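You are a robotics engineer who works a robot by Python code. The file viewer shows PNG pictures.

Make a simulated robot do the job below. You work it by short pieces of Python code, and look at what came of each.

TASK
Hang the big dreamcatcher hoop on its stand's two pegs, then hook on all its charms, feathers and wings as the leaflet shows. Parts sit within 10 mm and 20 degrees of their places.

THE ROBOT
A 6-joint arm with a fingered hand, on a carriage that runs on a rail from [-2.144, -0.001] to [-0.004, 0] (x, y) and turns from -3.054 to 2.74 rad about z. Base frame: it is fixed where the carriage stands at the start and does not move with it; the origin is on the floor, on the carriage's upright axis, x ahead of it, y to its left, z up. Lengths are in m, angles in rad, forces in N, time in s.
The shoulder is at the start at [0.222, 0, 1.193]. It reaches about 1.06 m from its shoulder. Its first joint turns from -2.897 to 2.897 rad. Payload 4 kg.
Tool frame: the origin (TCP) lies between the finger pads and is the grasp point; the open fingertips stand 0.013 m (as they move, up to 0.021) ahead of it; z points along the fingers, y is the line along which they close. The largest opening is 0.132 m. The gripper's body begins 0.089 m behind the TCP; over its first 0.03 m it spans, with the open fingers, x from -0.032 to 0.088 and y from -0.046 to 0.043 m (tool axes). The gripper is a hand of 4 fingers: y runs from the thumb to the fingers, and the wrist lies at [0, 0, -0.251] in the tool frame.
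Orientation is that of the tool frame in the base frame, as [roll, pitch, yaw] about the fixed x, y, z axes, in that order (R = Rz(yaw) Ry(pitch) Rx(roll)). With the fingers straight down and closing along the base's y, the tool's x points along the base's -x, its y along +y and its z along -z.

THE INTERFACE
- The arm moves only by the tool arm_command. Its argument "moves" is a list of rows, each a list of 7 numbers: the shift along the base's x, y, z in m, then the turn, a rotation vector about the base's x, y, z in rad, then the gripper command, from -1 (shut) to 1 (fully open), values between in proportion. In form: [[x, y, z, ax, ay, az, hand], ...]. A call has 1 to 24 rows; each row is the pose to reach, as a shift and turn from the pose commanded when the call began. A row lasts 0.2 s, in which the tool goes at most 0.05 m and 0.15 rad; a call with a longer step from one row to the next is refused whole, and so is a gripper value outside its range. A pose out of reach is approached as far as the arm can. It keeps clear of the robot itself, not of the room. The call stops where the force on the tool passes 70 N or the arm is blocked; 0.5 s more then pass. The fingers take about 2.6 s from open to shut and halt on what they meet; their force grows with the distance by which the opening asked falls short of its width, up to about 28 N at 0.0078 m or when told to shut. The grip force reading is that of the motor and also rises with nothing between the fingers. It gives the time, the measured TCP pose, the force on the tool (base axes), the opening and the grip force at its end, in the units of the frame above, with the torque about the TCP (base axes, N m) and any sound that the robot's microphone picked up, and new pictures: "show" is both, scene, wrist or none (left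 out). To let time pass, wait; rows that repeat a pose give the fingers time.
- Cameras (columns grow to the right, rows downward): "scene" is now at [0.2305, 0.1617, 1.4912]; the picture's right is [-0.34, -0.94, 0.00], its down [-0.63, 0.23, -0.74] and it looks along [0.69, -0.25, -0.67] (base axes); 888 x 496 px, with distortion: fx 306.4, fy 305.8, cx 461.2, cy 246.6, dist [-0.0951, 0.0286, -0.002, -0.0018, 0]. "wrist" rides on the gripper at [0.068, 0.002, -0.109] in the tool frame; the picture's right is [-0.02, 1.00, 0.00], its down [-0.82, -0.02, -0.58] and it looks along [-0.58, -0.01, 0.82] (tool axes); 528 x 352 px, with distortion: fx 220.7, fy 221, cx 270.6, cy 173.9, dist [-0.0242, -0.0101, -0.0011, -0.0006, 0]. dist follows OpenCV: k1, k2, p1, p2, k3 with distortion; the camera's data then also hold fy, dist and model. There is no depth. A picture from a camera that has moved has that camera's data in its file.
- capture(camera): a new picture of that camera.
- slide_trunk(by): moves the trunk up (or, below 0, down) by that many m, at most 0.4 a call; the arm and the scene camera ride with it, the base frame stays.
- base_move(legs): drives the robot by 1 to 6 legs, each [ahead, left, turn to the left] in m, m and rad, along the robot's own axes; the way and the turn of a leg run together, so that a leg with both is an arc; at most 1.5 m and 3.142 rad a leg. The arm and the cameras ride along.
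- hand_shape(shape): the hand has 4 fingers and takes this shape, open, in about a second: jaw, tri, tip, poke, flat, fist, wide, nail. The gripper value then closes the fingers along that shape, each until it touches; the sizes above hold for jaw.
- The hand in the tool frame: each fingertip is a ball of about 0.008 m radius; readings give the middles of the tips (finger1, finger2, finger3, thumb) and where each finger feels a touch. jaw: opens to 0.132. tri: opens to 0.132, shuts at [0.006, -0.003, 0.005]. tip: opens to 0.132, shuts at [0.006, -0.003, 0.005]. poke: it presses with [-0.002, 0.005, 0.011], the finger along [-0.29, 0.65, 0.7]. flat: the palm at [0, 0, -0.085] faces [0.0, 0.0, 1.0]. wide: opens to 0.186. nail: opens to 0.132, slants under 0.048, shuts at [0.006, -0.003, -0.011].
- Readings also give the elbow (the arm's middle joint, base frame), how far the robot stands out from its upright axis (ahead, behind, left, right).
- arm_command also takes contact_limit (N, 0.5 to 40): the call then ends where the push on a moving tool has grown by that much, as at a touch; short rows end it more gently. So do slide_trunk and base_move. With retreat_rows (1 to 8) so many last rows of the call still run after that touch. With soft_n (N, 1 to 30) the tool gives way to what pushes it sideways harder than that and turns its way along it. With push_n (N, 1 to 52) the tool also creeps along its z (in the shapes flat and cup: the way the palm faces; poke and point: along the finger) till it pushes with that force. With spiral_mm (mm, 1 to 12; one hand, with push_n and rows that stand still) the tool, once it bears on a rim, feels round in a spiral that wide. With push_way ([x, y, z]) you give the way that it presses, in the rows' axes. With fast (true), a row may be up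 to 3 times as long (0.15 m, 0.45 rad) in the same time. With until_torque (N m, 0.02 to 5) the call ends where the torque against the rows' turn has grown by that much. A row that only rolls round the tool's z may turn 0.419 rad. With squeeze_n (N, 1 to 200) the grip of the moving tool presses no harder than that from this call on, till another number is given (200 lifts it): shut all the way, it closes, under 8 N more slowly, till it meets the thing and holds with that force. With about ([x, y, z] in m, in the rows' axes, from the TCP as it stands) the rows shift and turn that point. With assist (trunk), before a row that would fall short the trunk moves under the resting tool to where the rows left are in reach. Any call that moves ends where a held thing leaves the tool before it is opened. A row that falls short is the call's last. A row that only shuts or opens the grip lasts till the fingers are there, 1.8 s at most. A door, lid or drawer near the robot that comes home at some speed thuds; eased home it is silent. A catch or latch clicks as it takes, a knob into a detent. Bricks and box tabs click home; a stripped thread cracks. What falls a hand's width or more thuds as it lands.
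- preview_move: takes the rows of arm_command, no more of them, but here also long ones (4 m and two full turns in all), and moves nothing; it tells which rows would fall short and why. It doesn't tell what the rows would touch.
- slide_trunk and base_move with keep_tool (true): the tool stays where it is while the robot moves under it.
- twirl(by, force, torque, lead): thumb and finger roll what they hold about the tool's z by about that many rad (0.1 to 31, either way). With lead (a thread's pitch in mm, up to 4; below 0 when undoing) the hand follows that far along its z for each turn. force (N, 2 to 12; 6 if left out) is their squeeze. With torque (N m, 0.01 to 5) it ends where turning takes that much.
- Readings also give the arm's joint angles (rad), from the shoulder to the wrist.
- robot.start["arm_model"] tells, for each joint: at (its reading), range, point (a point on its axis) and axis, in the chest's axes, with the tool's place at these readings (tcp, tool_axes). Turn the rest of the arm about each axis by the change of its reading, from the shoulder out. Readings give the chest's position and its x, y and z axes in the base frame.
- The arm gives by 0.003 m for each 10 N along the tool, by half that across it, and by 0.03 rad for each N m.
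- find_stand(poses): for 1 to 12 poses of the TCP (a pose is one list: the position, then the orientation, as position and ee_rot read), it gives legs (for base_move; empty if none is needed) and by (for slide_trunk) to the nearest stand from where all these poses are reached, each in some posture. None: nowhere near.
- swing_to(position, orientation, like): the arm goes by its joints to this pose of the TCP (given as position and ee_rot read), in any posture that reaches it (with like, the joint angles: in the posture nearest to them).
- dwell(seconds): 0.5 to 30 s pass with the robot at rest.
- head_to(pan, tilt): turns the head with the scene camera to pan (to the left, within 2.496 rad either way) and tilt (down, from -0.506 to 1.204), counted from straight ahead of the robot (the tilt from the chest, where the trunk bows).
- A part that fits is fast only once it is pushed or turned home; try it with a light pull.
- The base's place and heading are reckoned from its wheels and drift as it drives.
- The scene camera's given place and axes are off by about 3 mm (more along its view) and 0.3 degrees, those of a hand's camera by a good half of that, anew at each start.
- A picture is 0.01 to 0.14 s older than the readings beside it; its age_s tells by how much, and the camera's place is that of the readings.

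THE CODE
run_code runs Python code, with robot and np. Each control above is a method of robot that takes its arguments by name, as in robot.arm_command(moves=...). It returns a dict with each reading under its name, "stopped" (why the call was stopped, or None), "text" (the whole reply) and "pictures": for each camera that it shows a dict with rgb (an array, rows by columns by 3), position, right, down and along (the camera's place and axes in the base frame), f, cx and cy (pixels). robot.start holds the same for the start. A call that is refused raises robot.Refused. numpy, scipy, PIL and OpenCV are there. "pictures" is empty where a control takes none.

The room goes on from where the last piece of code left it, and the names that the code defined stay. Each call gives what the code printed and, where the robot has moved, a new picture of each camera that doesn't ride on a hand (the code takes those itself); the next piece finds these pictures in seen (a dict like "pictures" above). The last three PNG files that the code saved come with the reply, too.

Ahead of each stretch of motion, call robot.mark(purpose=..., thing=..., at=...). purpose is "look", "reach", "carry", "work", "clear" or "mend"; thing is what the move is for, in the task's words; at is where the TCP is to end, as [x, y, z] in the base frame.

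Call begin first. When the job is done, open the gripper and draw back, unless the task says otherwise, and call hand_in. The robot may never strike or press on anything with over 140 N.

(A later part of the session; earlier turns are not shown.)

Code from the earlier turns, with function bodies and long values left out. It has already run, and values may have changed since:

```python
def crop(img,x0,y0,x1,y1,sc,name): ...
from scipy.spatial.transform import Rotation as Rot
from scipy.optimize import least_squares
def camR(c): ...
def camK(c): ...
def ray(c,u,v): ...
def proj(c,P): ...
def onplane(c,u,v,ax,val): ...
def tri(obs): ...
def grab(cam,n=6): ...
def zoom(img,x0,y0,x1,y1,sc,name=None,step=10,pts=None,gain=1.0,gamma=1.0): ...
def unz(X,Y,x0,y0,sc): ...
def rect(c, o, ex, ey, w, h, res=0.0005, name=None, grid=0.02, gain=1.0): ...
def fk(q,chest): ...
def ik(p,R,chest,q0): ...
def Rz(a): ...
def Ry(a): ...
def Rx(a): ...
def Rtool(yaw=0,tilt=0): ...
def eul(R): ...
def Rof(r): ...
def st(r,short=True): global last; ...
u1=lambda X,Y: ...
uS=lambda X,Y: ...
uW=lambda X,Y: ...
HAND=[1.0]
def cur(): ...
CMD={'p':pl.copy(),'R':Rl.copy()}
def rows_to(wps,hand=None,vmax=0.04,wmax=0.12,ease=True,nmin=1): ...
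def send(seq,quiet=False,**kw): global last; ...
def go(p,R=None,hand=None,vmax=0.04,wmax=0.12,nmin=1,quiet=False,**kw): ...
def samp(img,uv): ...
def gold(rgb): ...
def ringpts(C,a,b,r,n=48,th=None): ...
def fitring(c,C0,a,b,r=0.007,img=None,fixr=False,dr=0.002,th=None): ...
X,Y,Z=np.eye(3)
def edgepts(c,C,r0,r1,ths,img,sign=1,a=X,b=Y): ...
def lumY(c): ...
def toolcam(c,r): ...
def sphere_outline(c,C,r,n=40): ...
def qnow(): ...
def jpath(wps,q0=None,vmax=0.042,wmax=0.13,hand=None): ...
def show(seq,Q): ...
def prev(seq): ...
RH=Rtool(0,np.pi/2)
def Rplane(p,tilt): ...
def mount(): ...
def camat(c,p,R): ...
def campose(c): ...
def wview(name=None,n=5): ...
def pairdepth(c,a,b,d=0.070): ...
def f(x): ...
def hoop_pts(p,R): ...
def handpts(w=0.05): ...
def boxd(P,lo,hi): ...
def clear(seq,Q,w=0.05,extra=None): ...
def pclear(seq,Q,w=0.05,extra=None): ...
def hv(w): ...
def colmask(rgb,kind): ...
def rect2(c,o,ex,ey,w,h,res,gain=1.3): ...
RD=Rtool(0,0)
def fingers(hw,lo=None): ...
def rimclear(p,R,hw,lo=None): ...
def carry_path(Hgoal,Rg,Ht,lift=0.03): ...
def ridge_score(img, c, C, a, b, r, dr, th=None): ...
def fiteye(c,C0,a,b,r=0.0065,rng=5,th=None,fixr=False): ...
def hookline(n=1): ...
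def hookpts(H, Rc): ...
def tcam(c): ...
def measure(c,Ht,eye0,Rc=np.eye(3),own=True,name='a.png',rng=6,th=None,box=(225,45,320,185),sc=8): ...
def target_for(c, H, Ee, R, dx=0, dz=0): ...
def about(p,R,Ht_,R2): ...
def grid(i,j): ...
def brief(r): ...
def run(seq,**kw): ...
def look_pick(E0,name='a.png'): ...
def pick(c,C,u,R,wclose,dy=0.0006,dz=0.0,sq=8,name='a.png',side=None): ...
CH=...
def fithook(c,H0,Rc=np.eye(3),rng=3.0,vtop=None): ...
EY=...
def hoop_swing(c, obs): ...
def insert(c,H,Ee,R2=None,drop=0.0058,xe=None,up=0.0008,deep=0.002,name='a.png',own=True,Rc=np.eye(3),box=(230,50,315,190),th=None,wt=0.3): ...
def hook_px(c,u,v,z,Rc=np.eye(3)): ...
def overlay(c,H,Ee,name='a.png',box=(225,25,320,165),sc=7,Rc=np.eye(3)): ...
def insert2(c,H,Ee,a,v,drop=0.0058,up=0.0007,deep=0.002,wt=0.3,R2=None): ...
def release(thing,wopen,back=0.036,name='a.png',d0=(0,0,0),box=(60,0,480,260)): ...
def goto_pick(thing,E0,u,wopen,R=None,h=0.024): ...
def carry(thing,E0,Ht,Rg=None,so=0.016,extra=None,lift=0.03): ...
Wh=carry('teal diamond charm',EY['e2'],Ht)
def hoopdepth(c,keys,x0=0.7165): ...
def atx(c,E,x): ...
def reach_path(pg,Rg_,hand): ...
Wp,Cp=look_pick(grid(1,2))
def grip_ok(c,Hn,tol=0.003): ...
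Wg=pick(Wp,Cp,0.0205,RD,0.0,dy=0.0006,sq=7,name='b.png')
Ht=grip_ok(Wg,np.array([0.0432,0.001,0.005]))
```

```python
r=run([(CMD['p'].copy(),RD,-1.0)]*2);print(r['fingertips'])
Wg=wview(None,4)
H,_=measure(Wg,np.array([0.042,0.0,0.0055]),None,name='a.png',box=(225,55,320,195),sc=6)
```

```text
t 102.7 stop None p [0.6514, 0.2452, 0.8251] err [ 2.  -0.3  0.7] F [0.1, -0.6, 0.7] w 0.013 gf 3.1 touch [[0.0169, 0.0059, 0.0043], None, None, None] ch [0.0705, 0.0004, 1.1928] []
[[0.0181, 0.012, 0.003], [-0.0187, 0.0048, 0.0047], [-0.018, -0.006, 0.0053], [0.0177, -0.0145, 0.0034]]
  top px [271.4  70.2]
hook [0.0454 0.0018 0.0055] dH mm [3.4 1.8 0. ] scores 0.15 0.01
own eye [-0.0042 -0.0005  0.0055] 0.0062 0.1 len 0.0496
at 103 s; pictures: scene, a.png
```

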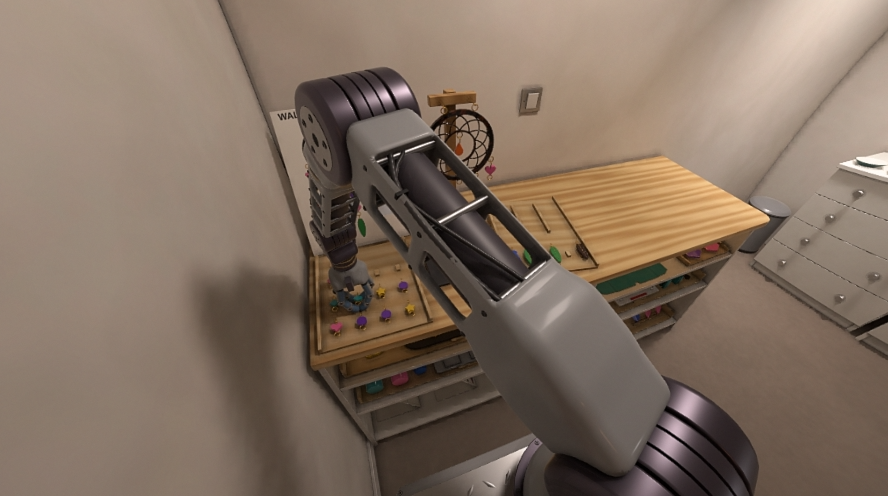

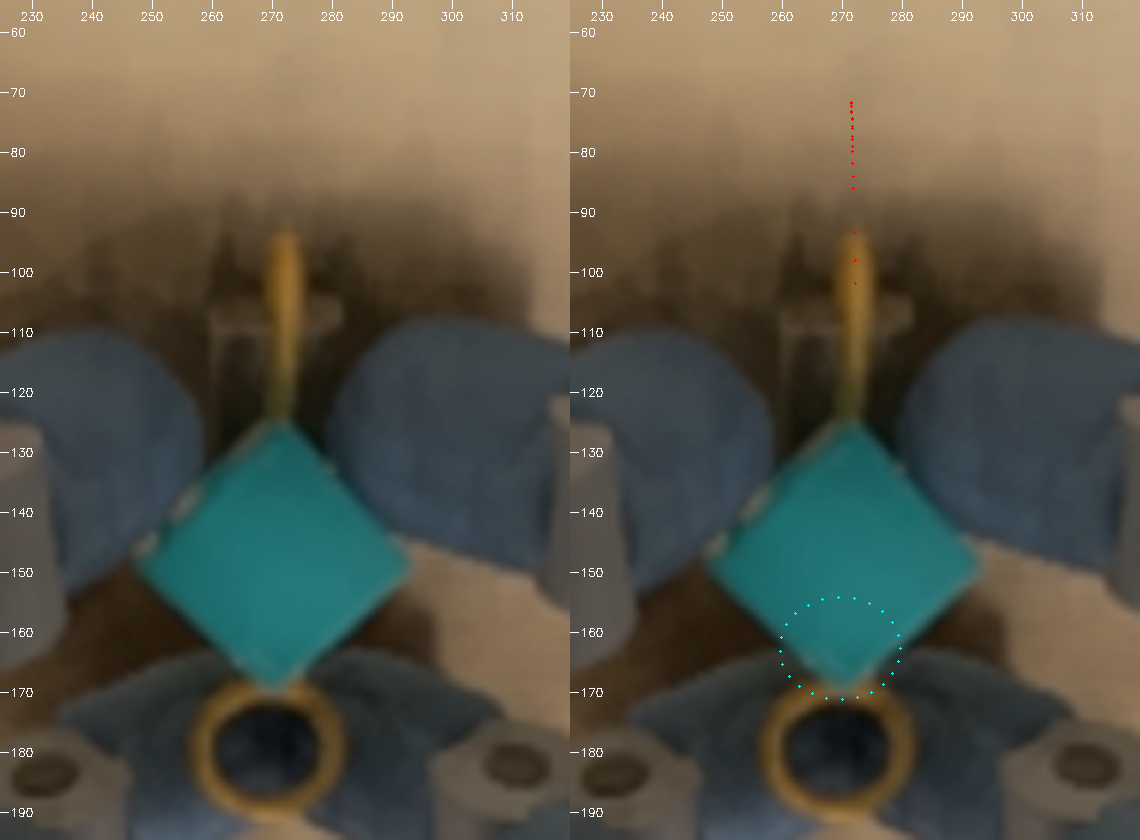

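```python
def pnp(c,model,obs,x0):
    def f(x):
        R=Rot.from_rotvec(x[3:]).as_matrix();return (proj(c,np.array(model)@R.T+x[:3])-np.array(obs)).ravel()
    s=least_squares(f,x0);return s
T=tcam(Wg)
model=[[0.0202,-0.01275,-0.0035],[0.0202,0.01275,-0.0035],[0.033,0,-0.0035],[0.0075,0,-0.0035],[0,-0.0065,0],[0,0.0065,0],[-0.0065,0,0],[0.0472,0,0]]
obs=[(247.3,148.7),(293.6,148.7),(271,125.5),(270,170),(258.3,179),(280.5,179),(269.3,189.5),(272.3,95.3)]
s=pnp(T,model,obs,[-0.01,0,0,0,0,0]);print(s.x,s.fun.round(1))
Rr=Rot.from_rotvec(s.x[3:]).as_matrix();print('centre',Rr@[0.0202,0,0]+s.x[:3],'world',Wg['p']+Wg['R']@(Rr@[0.0202,0,0]+s.x[:3]),'eye world',Wg['p']+Wg['R']@s.x[:3])
zoom(Wg['rgb'],170,50,370,250,5,'a.png',20,gamma=0.6)
# an empty pedestal, from the view above the first diamond
print(Cp)
Sx=grab('scene',10);zoom(Sx['rgb'],320,250,420,335,11,'b.png',10,gamma=0.8)
```

```text
[-0.0101 -0.0007 -0.0035  0.0549 -0.1816  0.0578] [-0.2 -0.2  0.4  0.2  0.4 -0.4  0.1  0.1  0.2  0.3 -0.2  0.3 -0.2 -0.6 -0.5  0.3]
centre [0.0098 0.0003 0.0002] world [0.6606 0.245  0.825 ] eye world [0.6407 0.246  0.8286]
[0.6473 0.2445 0.8195]
at 103 s; pictures: a.png, b.png
```

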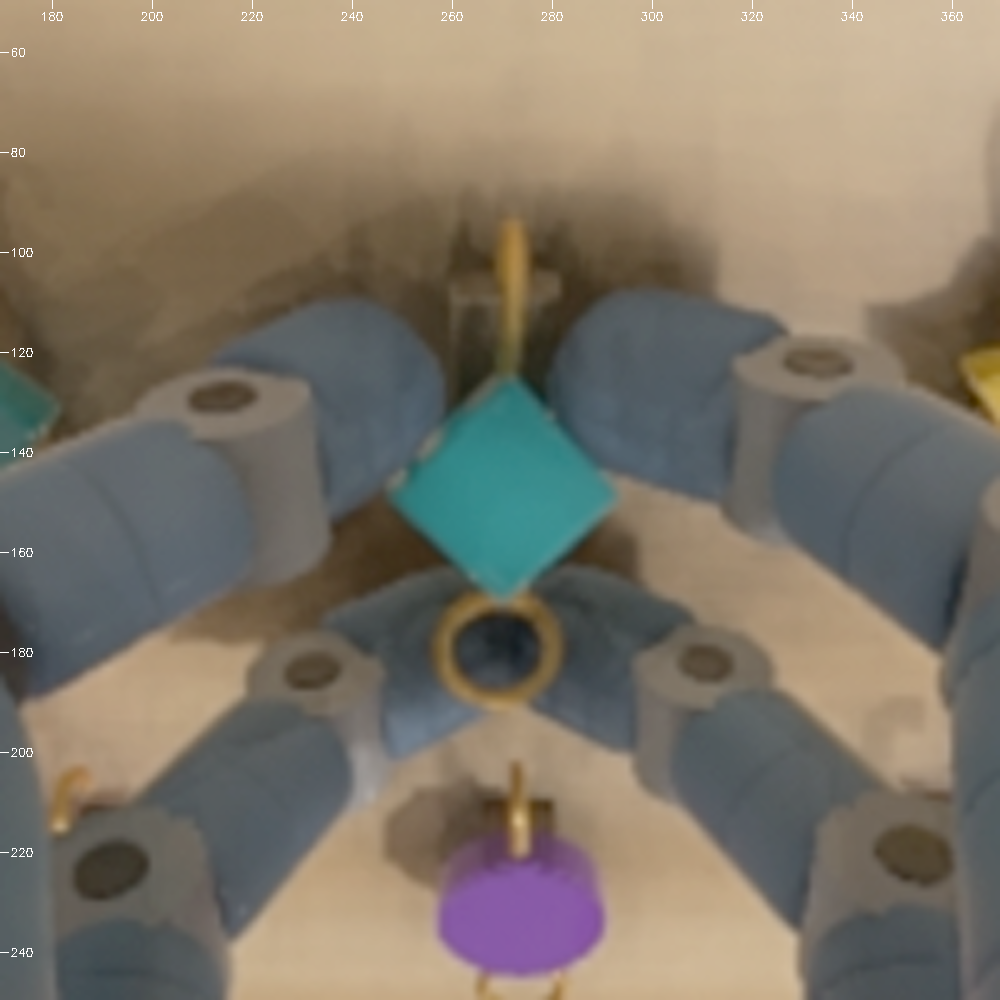

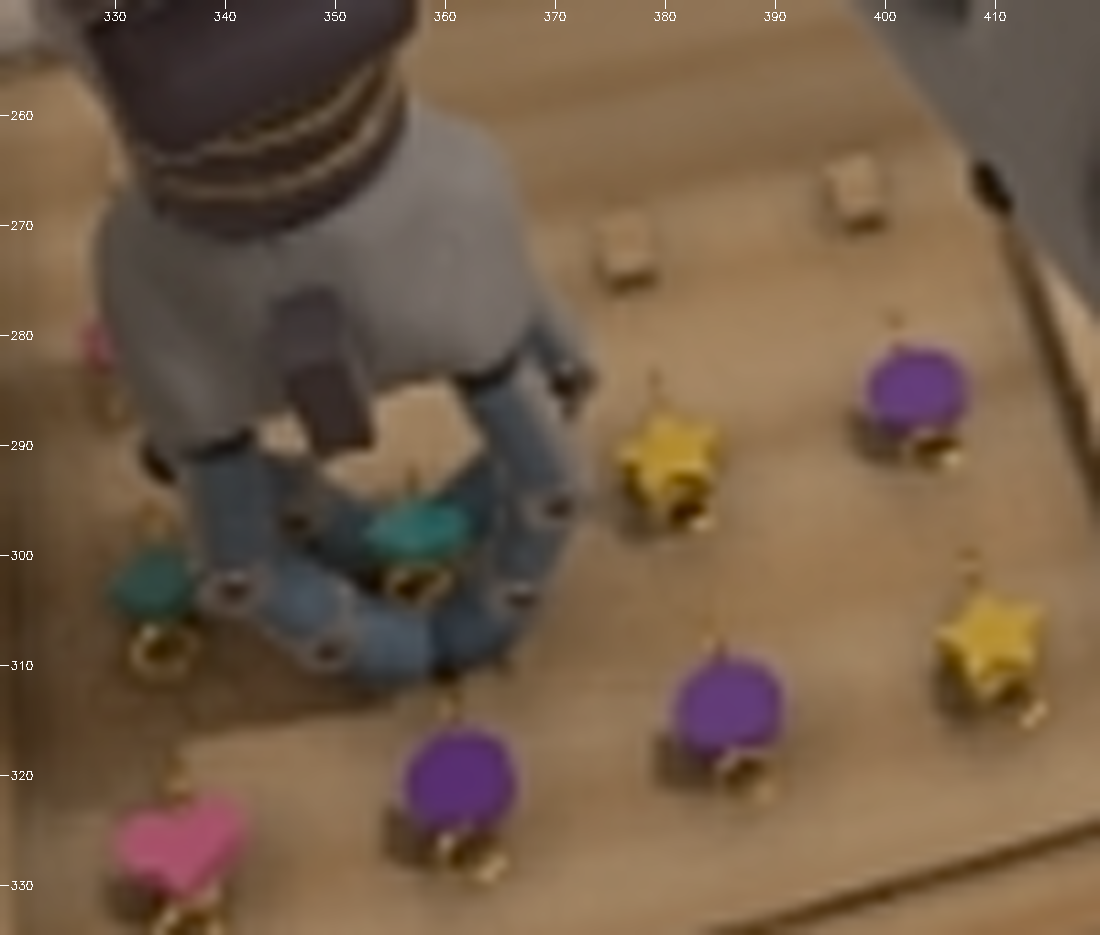

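```python
robot.mark(purpose='mend',thing='teal diamond charm',at=(CMD['p']+[0.005,0,0]).tolist())
p0=CMD['p'].copy();p1=p0+[0.0055,0,-0.0008]
r=run([(p0+[0.003,0,0],RD,-1.0),(p1,RD,-1.0),(p1,RD,-1.0),(p1,RD,hv(0.034))]);print(r['fingertips'])
Wg=wview(None,6)
zoom(Wg['rgb'],190,60,350,220,6,'a.png',20,gamma=0.6);print(Wg['p'])
```

```text
STOPPED stopped in row 3: the held thing left the tool; the commanded pose is now the measured one
t 103.7 stop stopped in row 3: the held thing left the tool; the commanded pose is now the measured one p [0.6548, 0.2449, 0.8238] err [0. 0. 0.] F [0.9, -1.3, 0.7] w 0.008 gf 4.8 touch [[0.0173, 0.0066, 0.0062], None, None, [0.0179, -0.0067, 0.0061]] ch [0.0706, 0.0004, 1.1928] []
[[0.018, 0.0123, 0.0036], [-0.0181, 0.005, 0.0057], [-0.0175, -0.0064, 0.007], [0.018, -0.0131, 0.0034]]
[0.6546 0.245  0.8245]
at 104 s; pictures: scene, a.png
```

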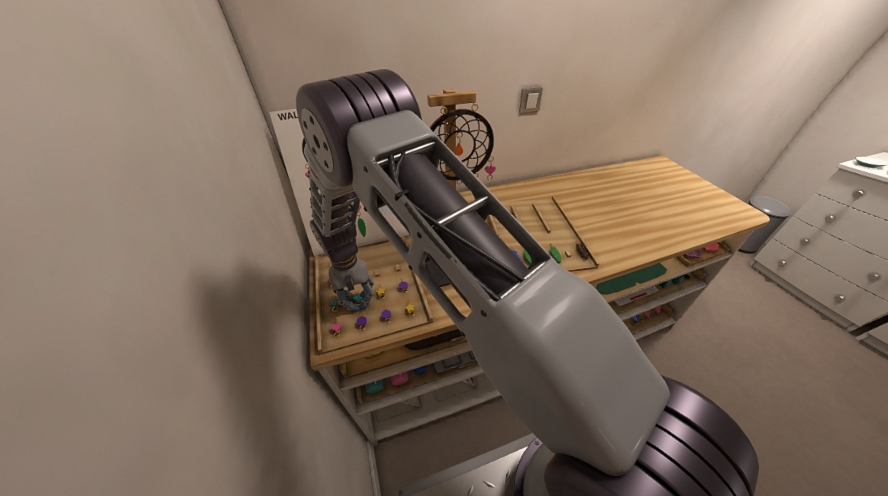

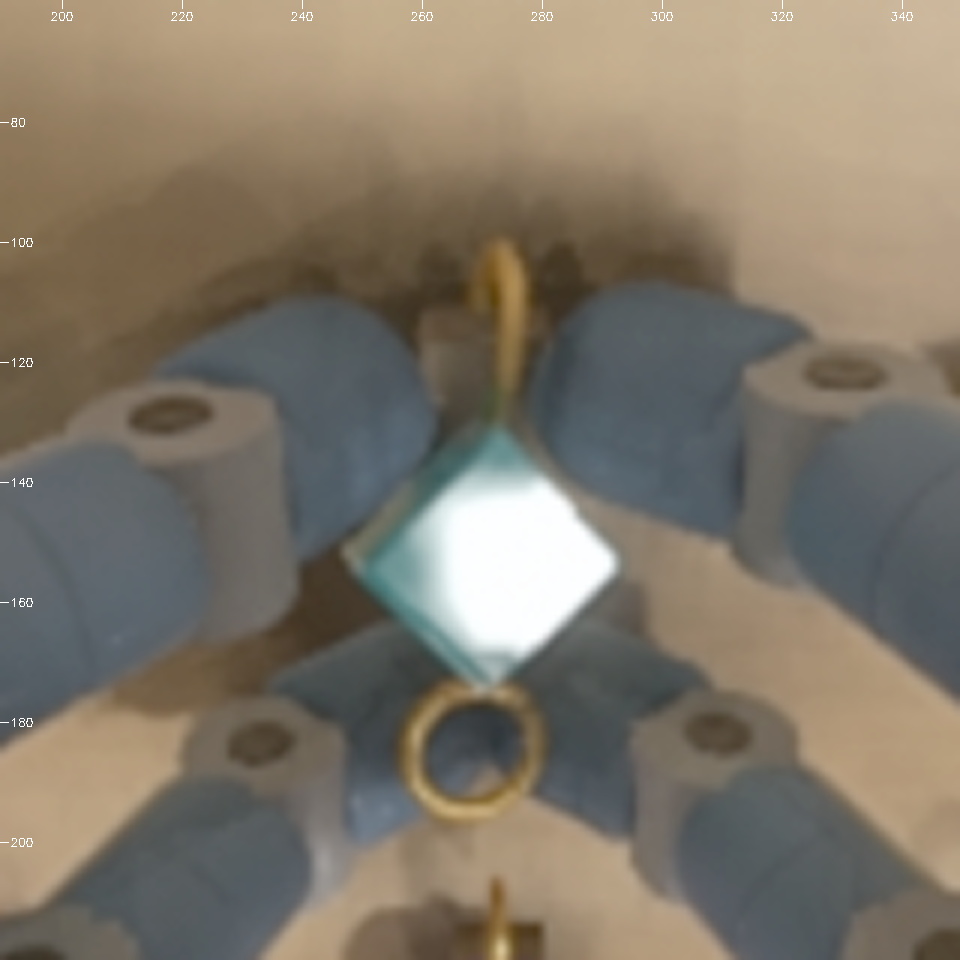

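```python
print('block far edge',onplane(Wg,266,116,2,0.816),'diamond centre',onplane(Wg,271.5,153.5,2,0.828))
CMD['R']=RD.copy();HAND[0]=-1.0
r=run([(CMD['p'].copy(),RD,hv(0.034))]);print(r['fingertips'])
Wg=wview(None,6)
zoom(Wg['rgb'],190,60,350,220,6,'a.png',20,gamma=0.6);print(Wg['p'])
```

```text
block far edge [0.679  0.2467 0.816 ] diamond centre [0.6621 0.2441 0.828 ]
t 105.4 stop None p [0.6547, 0.245, 0.8239] err [-0.1  0.1  0.1] F [-0.2, 0.5, -0.1] w 0.0326 gf 0.0 touch None ch [0.0705, 0.0005, 1.1928] []
[[0.0179, 0.0246, 0.0062], [-0.0181, 0.0256, 0.0058], [-0.0185, -0.0254, 0.0044], [0.0185, -0.0264, 0.0065]]
[0.6545 0.245  0.8246]
at 105 s; pictures: scene, a.png
```

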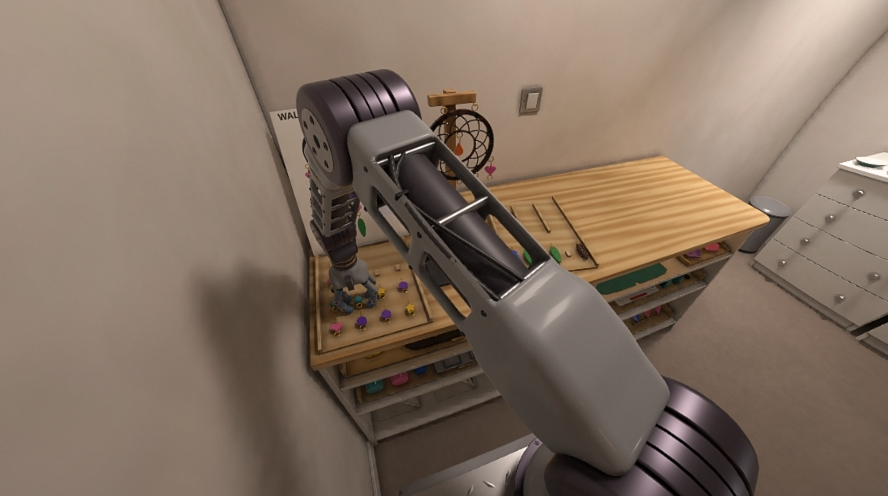

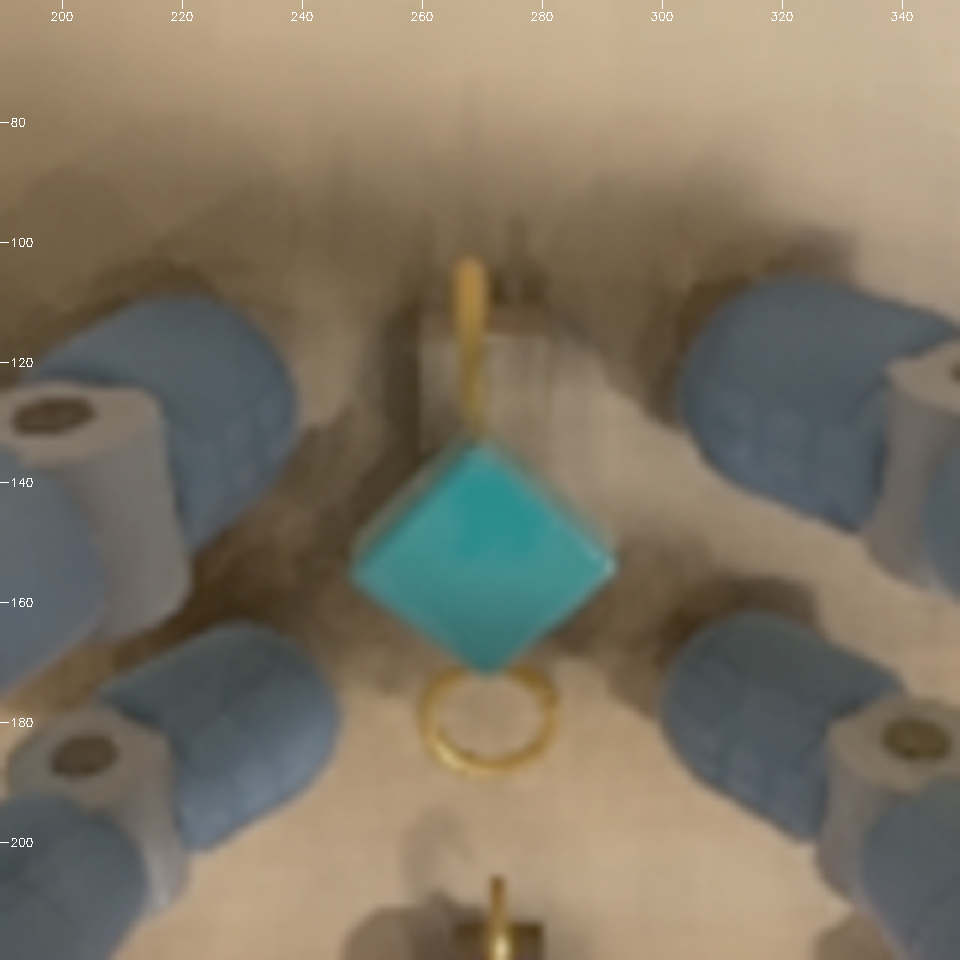

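```python
Wg['rgb']=grab('wrist',10)['rgb'];T=tcam(Wg)
zoom(Wg['rgb'],235,90,305,200,10,'a.png',10,gamma=0.7,gain=1.2)
obs=[(248,155),(292.6,154),(269.7,134.3),(270.7,172.5),(260.5,179),(282,178),(271.5,187.8),(268,104.6)]
s=pnp(T,model,obs,[-0.015,0,0.006,0,0,0]);print(s.x,s.fun.round(1))
Rr=Rot.from_rotvec(s.x[3:]).as_matrix();cc=Rr@[0.0202,0,0]+s.x[:3];print('centre',cc,'world',Wg['p']+Wg['R']@cc)
```

```text
[-0.0145  0.0002  0.0027  0.0043  0.0229 -0.0079] [-0.4  0.2  0.2 -0.2 -0.4 -0.6  0.2  0.2  0.4  0.3 -0.4  0.7  0.  -0.9  0.3  0.3]
centre [0.0057 0.0001 0.0022] world [0.6602 0.245  0.8224]
at 105 s; pictures: a.png
```

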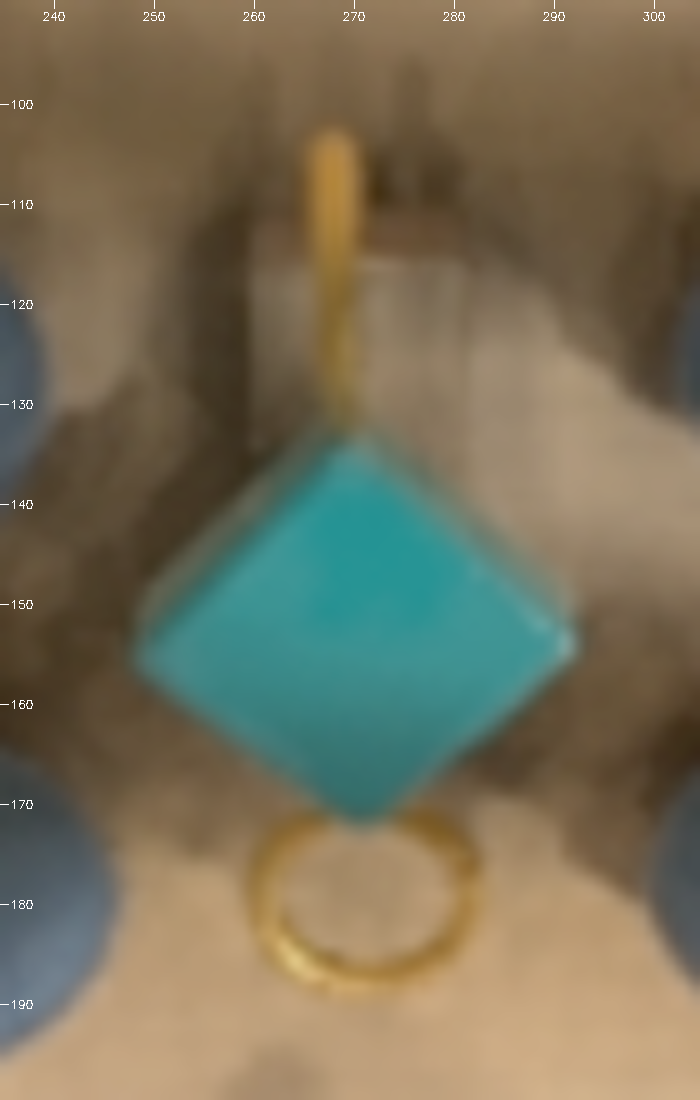

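```python
xa=onplane(T,270.3,154.5,2,0.0012);xb=onplane(T,272,131,2,0.0012);print(xa,xb)
d=xa-xb
p1=Wg['p']*0.5+CMD['p']*0.5+RD@np.array([d[0],d[1],0]);p1[2]=0.8247
r=run(rows_to([(p1,RD)],vmax=0.005))
Wg=wview(None,6)
zoom(Wg['rgb'],225,60,320,190,8,'a.png',10,gamma=0.7,gain=1.2);print(Wg['p'],fiteye(tcam(Wg),[-0.0024,0.001,0.0055],X,Y,rng=3.5))
```

```text
[0.0041 0.0001 0.0012] [0.0187 0.0014 0.0012]
t 106.7 stop None p [0.6393, 0.2468, 0.825] err [-0.8  0.5  0.3] F [-0.5, 0.7, -1.5] w 0.0326 gf 0.1 touch None ch [0.0705, 0.0005, 1.1928] []
[0.6398 0.2479 0.8251] (array([-0.002 ,  0.002 ,  0.0055]), np.float64(0.006622181449091743), np.float64(0.6230843663215637))
at 107 s; pictures: scene, a.png
```

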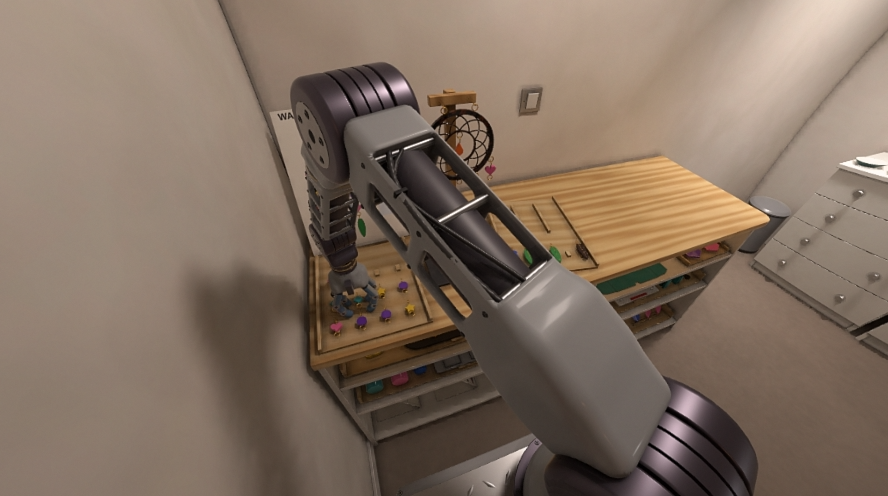

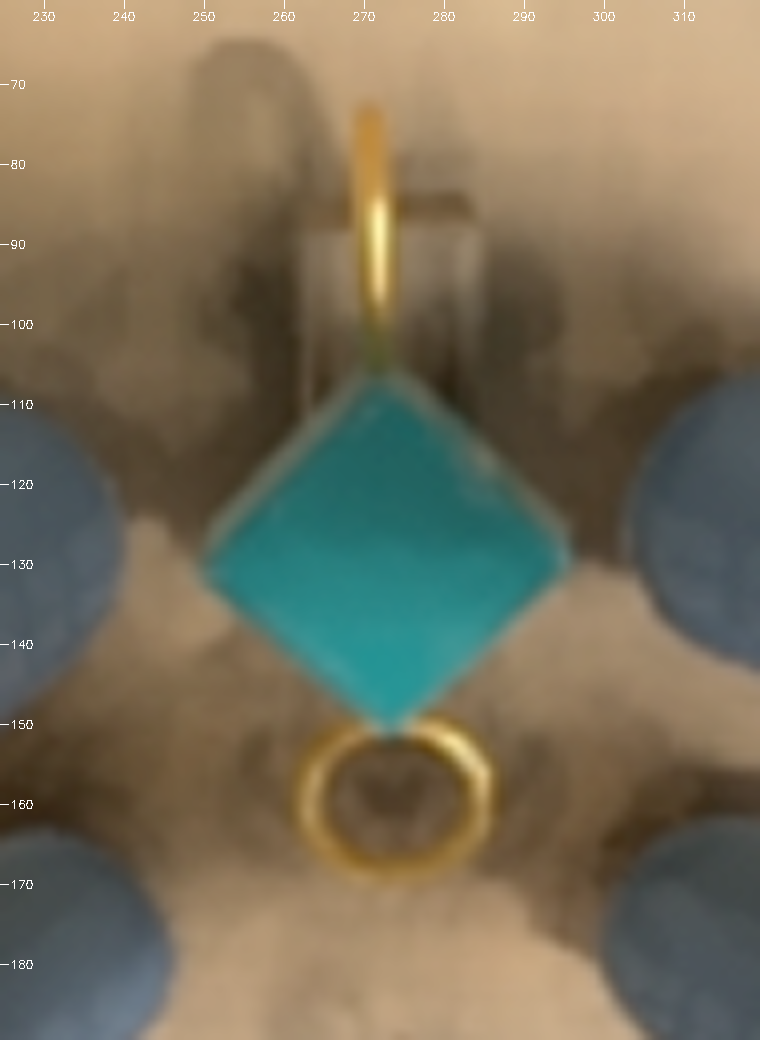

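```python
robot.mark(purpose='reach',thing='teal diamond charm',at=CMD['p'].tolist())
p1=CMD['p'].copy()
r=run([(p1,RD,hv(0.0212))]*3,squeeze_n=4);print(r['fingertips'])
Wg=wview(None,6)
H,_=measure(Wg,np.array([0.0435,0.001,0.005]),None,name='a.png',box=(225,55,320,195),sc=6)
```

```text
t 108.0 stop None p [0.6393, 0.2468, 0.825] err [-0.8  0.5  0.3] F [-0.6, -0.6, 0.0] w 0.0217 gf 2.6 touch [[0.0183, 0.013, 0.0055], None, None, [0.0191, -0.0139, 0.0052]] ch [0.0705, 0.0005, 1.1928] []
[[0.0187, 0.0194, 0.0047], [-0.0182, 0.013, 0.0028], [-0.0178, -0.0133, 0.0026], [0.0173, -0.0193, 0.0049]]
  top px [269.2  72.7]
hook [0.0443 0.0006 0.005 ] dH mm [ 0.8 -0.4  0. ] scores 0.83 0.33
own eye [-0.0015  0.0018  0.005 ] 0.0065 0.69 len 0.0459
at 108 s; pictures: scene, a.png
```

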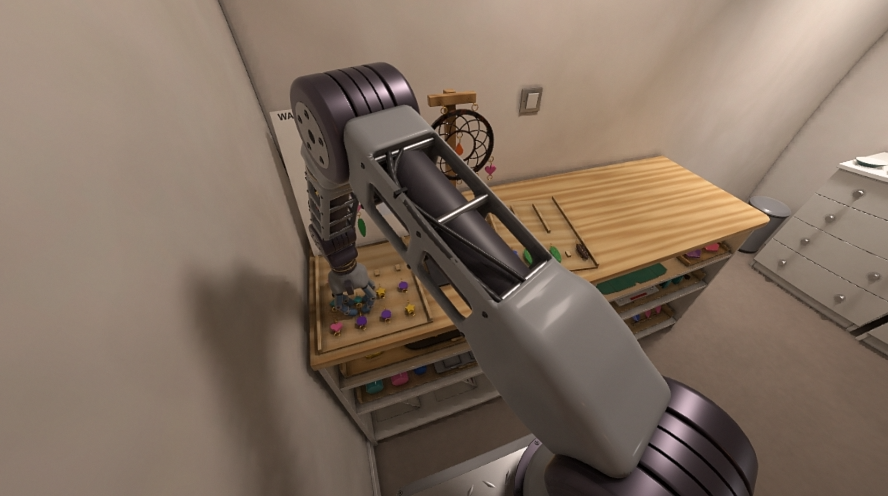

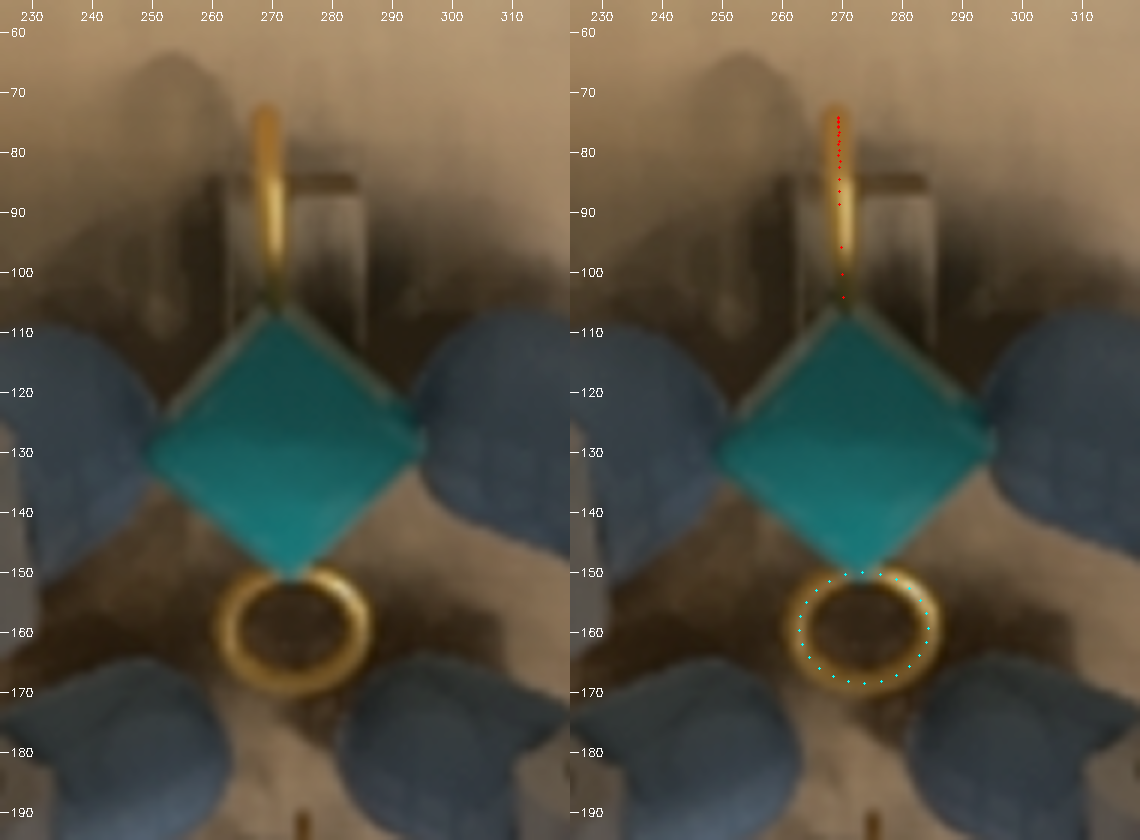

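```python
def carry(thing,E0,Ht,Rg=None,so=0.016,extra=None,lift=0.03):
    Rg=RH if Rg is None else Rg
    robot.mark(purpose='carry',thing=thing,at=(E0-[0,0,0.0065]-Rg@Ht).tolist())
    seq,Q=carry_path(E0-so*Rg[:,2],Rg,Ht,lift)
    ex_=np.array([[Ht[0],Ht[1],Ht[2],0.006]]) if extra is None else np.vstack([[Ht[0],Ht[1],Ht[2],0.006],extra])
    c=clear(seq,Q,0.025,ex_)
    p0,R0,h=CMD['p'].copy(),CMD['R'].copy(),HAND[0]
    pl_=seq[-1][0]
    seq=[(p0+[0,0,0.004],R0,h)]+seq[:-1]+[(pl_-0.003*Rg[:,2],Rg,h),(pl_,Rg,h)]
    t=prev(seq);print(len(seq),t[:24].replace('\n',' '),'dream',(c['dream']*1000).round().astype(int).tolist())
    assert t.startswith('every'),t
    assert c['dream'][:-2].min()>0.006 and c['wall'].min()>0.01,c
    r=run(seq);print(r['fingertips'])
    c=wview(None,8);print('pose-cmd',(1e3*(c['p_cam']-c['p_cmd'])).round(1),(1e3*(c['p_read']-c['p_cmd'])).round(1));return c
Ht=np.array([0.044,0.0006,0.005])
Wh=carry('teal diamond charm',EY['e4'],Ht)
H,Ee=measure(Wh,Ht,EY['e4'],box=(228,40,318,180),sc=7);hoopdepth(Wh,['e2','e3','e4'])
```

```text
18 every row is in reach fi dream [160, 154, 137, 121, 106, 95, 82, 61, 36, 17, 5, 5, 11, 25, 9, -1]
Traceback (most recent call last):
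  File "code79", line 17, in <module>
    Wh=carry('teal diamond charm',EY['e4'],Ht)
  File "code79", line 13, in carry
    assert c['dream'][:-2].min()>0.006 and c['wall'].min()>0.01,c
           ^^^^^^^^^^^^^^^^^^^^^^^^^^^^^^^^^^^^^^^^^^^^^^^^^^^^
AssertionError: {'dream': array([ 0.1602,  0.1544,  0.1369,  0.1211,  0.1057,  0.0949,  0.0823,  0.0605,  0.0361,  0.0173,  0.0052,  0.005 ,  0.0113,  0.0245,  0.0092,
       -0.0005]), 'stand': array([0.2067, 0.2002, 0.1871, 0.1813, 0.182 , 0.1891, 0.1992, 0.2026, 0.1816, 0.1649, 0.1535, 0.1493, 0.1541, 0.1697, 0.1613, 0.1563]), 'post': array([0.263 , 0.2576, 0.2423, 0.2264, 0.2108, 0.1975, 0.1847, 0.1635, 0.1368, 0.1121, 0.0912, 0.0767, 0.0739, 0.086 , 0.0704, 0.0613]), 'wall': array([0.0864, 0.0975, 0.1328, 0.1598, 0.1862, 0.2119, 0.237 , 0.2599, 0.2811, 0.3031, 0.3259, 0.3462, 0.3695, 0.4031, 0.4243, 0.4319]), 'table': array([0.0011, 0.0357, 0.0491, 0.055 , 0.0619, 0.0717, 0.0856, 0.1025, 0.12  , 0.1377, 0.1558, 0.1739, 0.1905, 0.1892, 0.1845, 0.1802]), 'leaflet': array([0.2045, 0.2098, 0.2272, 0.2458, 0.2652, 0.2714, 0.2728, 0.2658, 0.252 , 0.2418, 0.2368, 0.2396, 0.2506, 0.2708, 0.2671, 0.2637])}
at 108 s; pictures: scene
```

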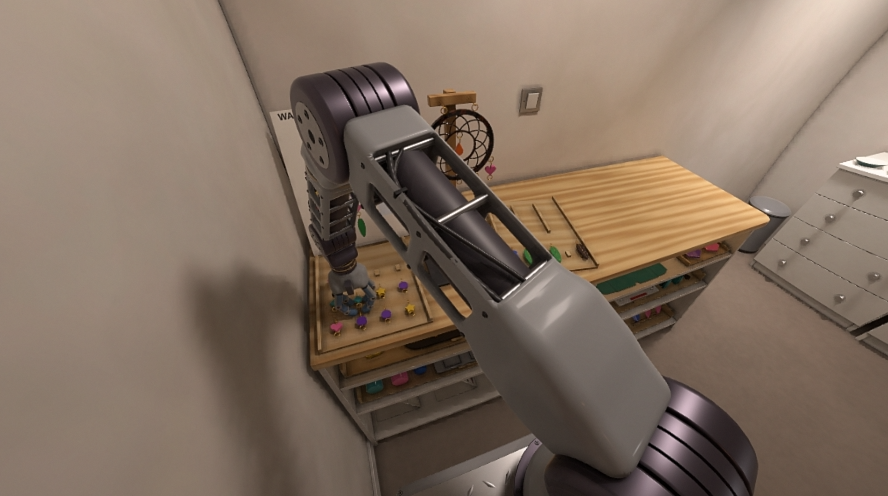

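```python
def slerp(Ra,Rb,a): return Rot.from_rotvec(a*Rot.from_matrix(Rb@Ra.T).as_rotvec()).as_matrix()@Ra
def carry_path(Hgoal,Rg,Ht,lift=0.03):
    p0=CMD['p'].copy();R0=CMD['R'].copy();pg=Hgoal-Rg@Ht
    wps=[(p0+[0,0,lift],R0,None)]
    xm=min(0.632,p0[0]+0.02);ym=(p0[1]*0.6+pg[1]*0.4)
    if p0[0]>0.68: ym=p0[1]*0.75+pg[1]*0.25
    zm_=max(0.90,0.45*p0[2]+0.55*pg[2])
    pm=np.array([xm,ym,zm_]);az=np.arctan2(pm[1]-CH[1],pm[0]-CH[0]);Rm=Rtool(az,0.75)
    wps.append((pm,Rm,[-az,0.7,0,2.1,0,-0.3,1.57]))
    g=[-np.arctan2(pg[1],0.38),0.7,0,2.3,0,-1.4,1.57]
    p2=pm+0.48*(pg-pm);p2[0]=min(0.646,xm+0.03);wps.append((p2,slerp(Rm,Rg,0.5),g))
    pp=pg+np.array([-0.029,0.14*(ym-pg[1]),0.10*(zm_-pg[2])])
    wps+=[(pp,slerp(Rm,Rg,0.9),g),(pg,Rg,g)]
    return jpath(wps)
Wh=carry('teal diamond charm',EY['e4'],Ht)
H,Ee=measure(Wh,Ht,EY['e4'],box=(228,40,318,180),sc=7);hoopdepth(Wh,['e2','e3','e4'])
```

```text
18 every row is in reach fi dream [160, 156, 141, 129, 112, 99, 90, 73, 52, 39, 37, 33, 30, 28, 11, -1]
t 112.1 stop None p [0.6953, -0.1102, 1.0626] err [-0.2  0.8 -1. ] F [0.1, 0.3, 0.2] w 0.021 gf 0.7 touch [[0.0198, 0.0127, 0.0051], None, None, [0.0193, -0.0123, 0.0061]] ch [0.0705, 0.0004, 1.1929] []
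[[0.0184, 0.0195, 0.0063], [-0.0177, 0.0172, 0.0051], [-0.0183, -0.018, 0.0039], [0.0183, -0.0204, 0.0053]]
pose-cmd [-0.7  1.4 -1.3] [-0.2  0.8 -1. ]
  top px [268.4  72.4]
hook [0.0445 0.0002 0.005 ] dH mm [ 0.5 -0.4  0. ] scores 0.52 0.29
own eye [-0.0006  0.0017  0.005 ] 0.0065 0.5 len 0.0451
target eye [ 0.7165 -0.1116  1.1074] 0.0066 0.6 shift mm [ 0.   0.  -0.2]
eye-hook mm [16.4 -1.8  0.5]
   ['e2', 'e3', 'e4'] plane x 0.7168
at 112 s; pictures: scene, a.png
```

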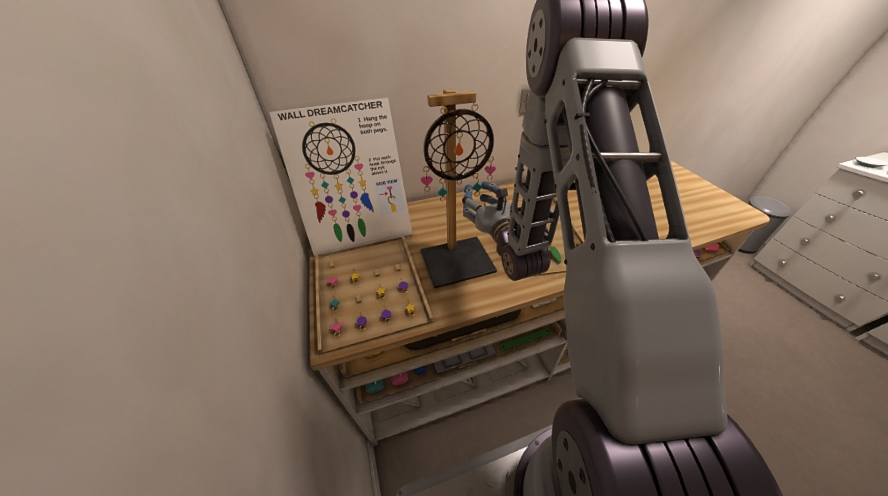

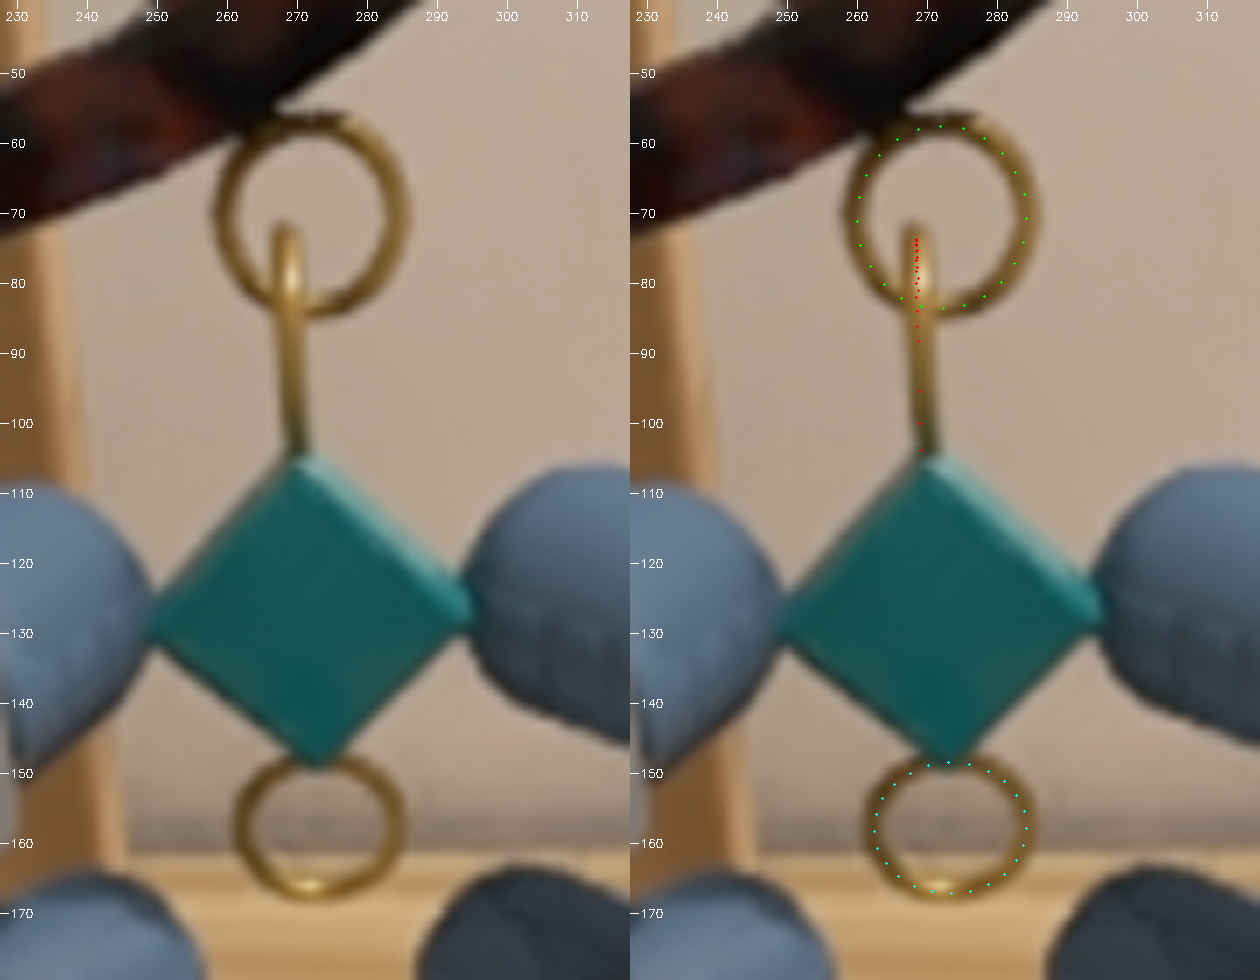

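```python
Wi=insert2(Wh,H,atx(Wh,Ee,0.7167),X,Z)
H2,E2=measure(Wi,H,Ee,box=(228,40,318,180),sc=6,rng=4);hoopdepth(Wi,['e2','e3','e4'])
```

```text
t 113.9 stop None p [0.711, -0.1111, 1.0581] err [-1.4  0.6  0.5] F [-0.5, -0.5, 0.1] w 0.021 gf 0.4 touch [[0.0201, 0.0133, 0.0057], None, None, [0.0181, -0.0139, 0.0059]] ch [0.0705, 0.0005, 1.1928] []
  top px [267.9  72.6]
hook [0.0444 0.     0.005 ] dH mm [-0.1 -0.2  0. ] scores 0.47 0.31
own eye [-0.0005  0.0017  0.005 ] 0.0066 0.46 len 0.045
target eye [ 0.7165 -0.1115  1.1078] 0.0067 0.75 shift mm [0.  0.1 0.4]
eye-hook mm [-0.3 -0.5  6. ]
   ['e2', 'e3', 'e4'] plane x 0.7168
at 114 s; pictures: scene, a.png
```

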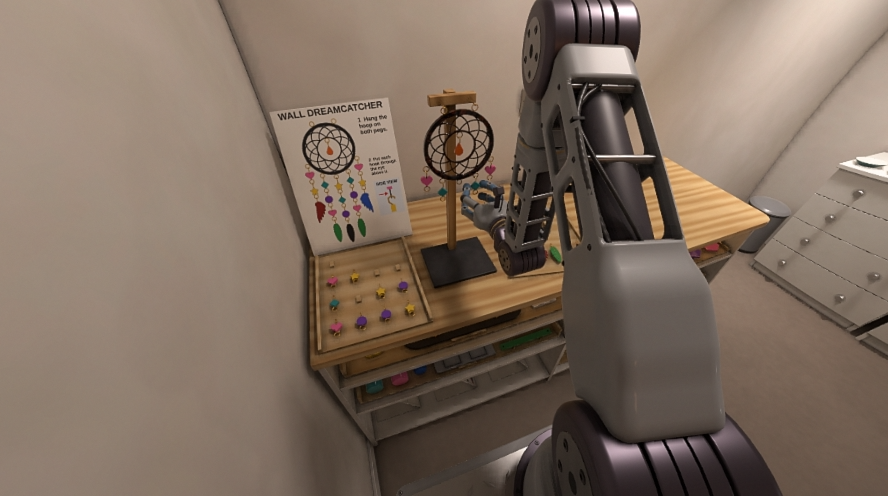

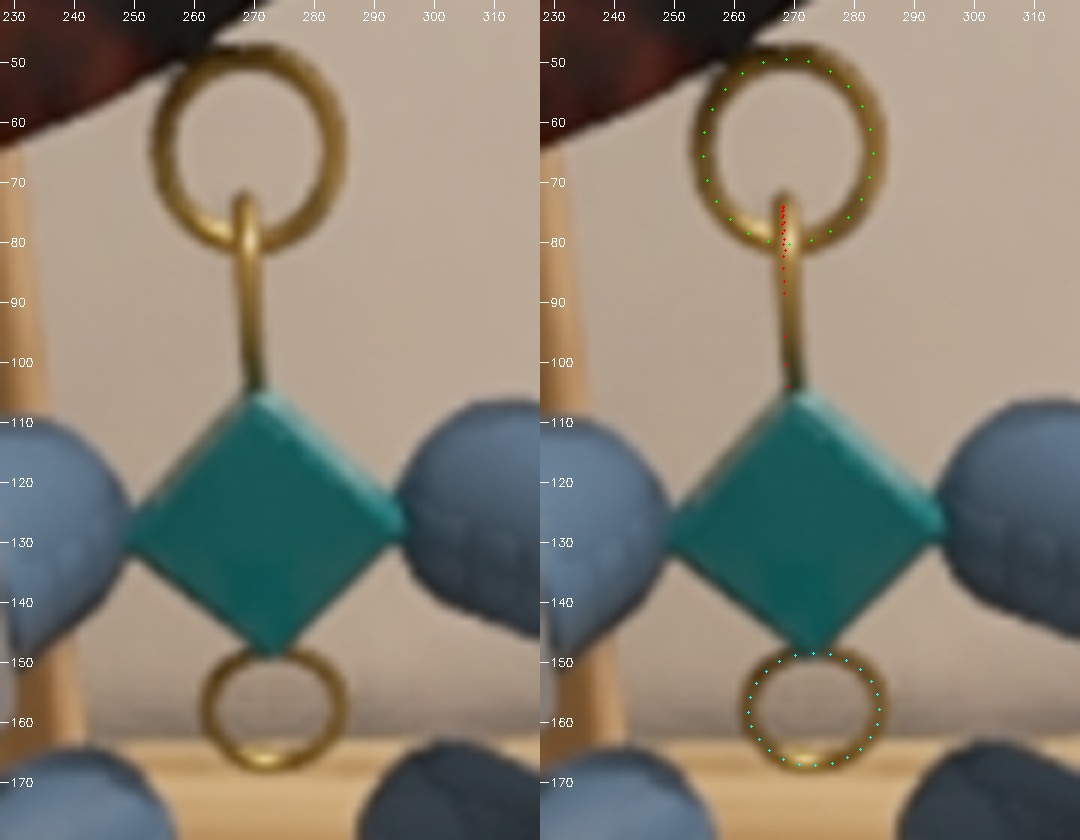

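```python
Wr=release('teal diamond charm',0.033,name='b.png')
goto_pick('yellow star charm',grid(1,1),0.016,0.029)
Wp,Cp=look_pick(grid(1,1))
```

```text
t 116.2 stop None p [0.6758, -0.1118, 1.0584] err [-0.6 -0.1  0.8] F [0.8, -0.5, -0.5] w 0.0324 gf 0.1 touch None ch [0.0705, 0.0005, 1.1929] []
15 every row is in reach fi {'dream': 20, 'table': 8}
t 119.5 stop None p [0.6448, 0.1824, 0.8485] err [-0.7  1.2  0. ] F [-0.6, -0.5, 0.0] w 0.0287 gf 0.2 touch None ch [0.0705, 0.0005, 1.1929] []
eye [0.6481 0.1814 0.8195] 0.0064 0.22 shift [0.3 0.2 0. ] pose-cmd [-1.1  1.1 -0.3]
at 120 s; pictures: scene, b.png, a.png
```

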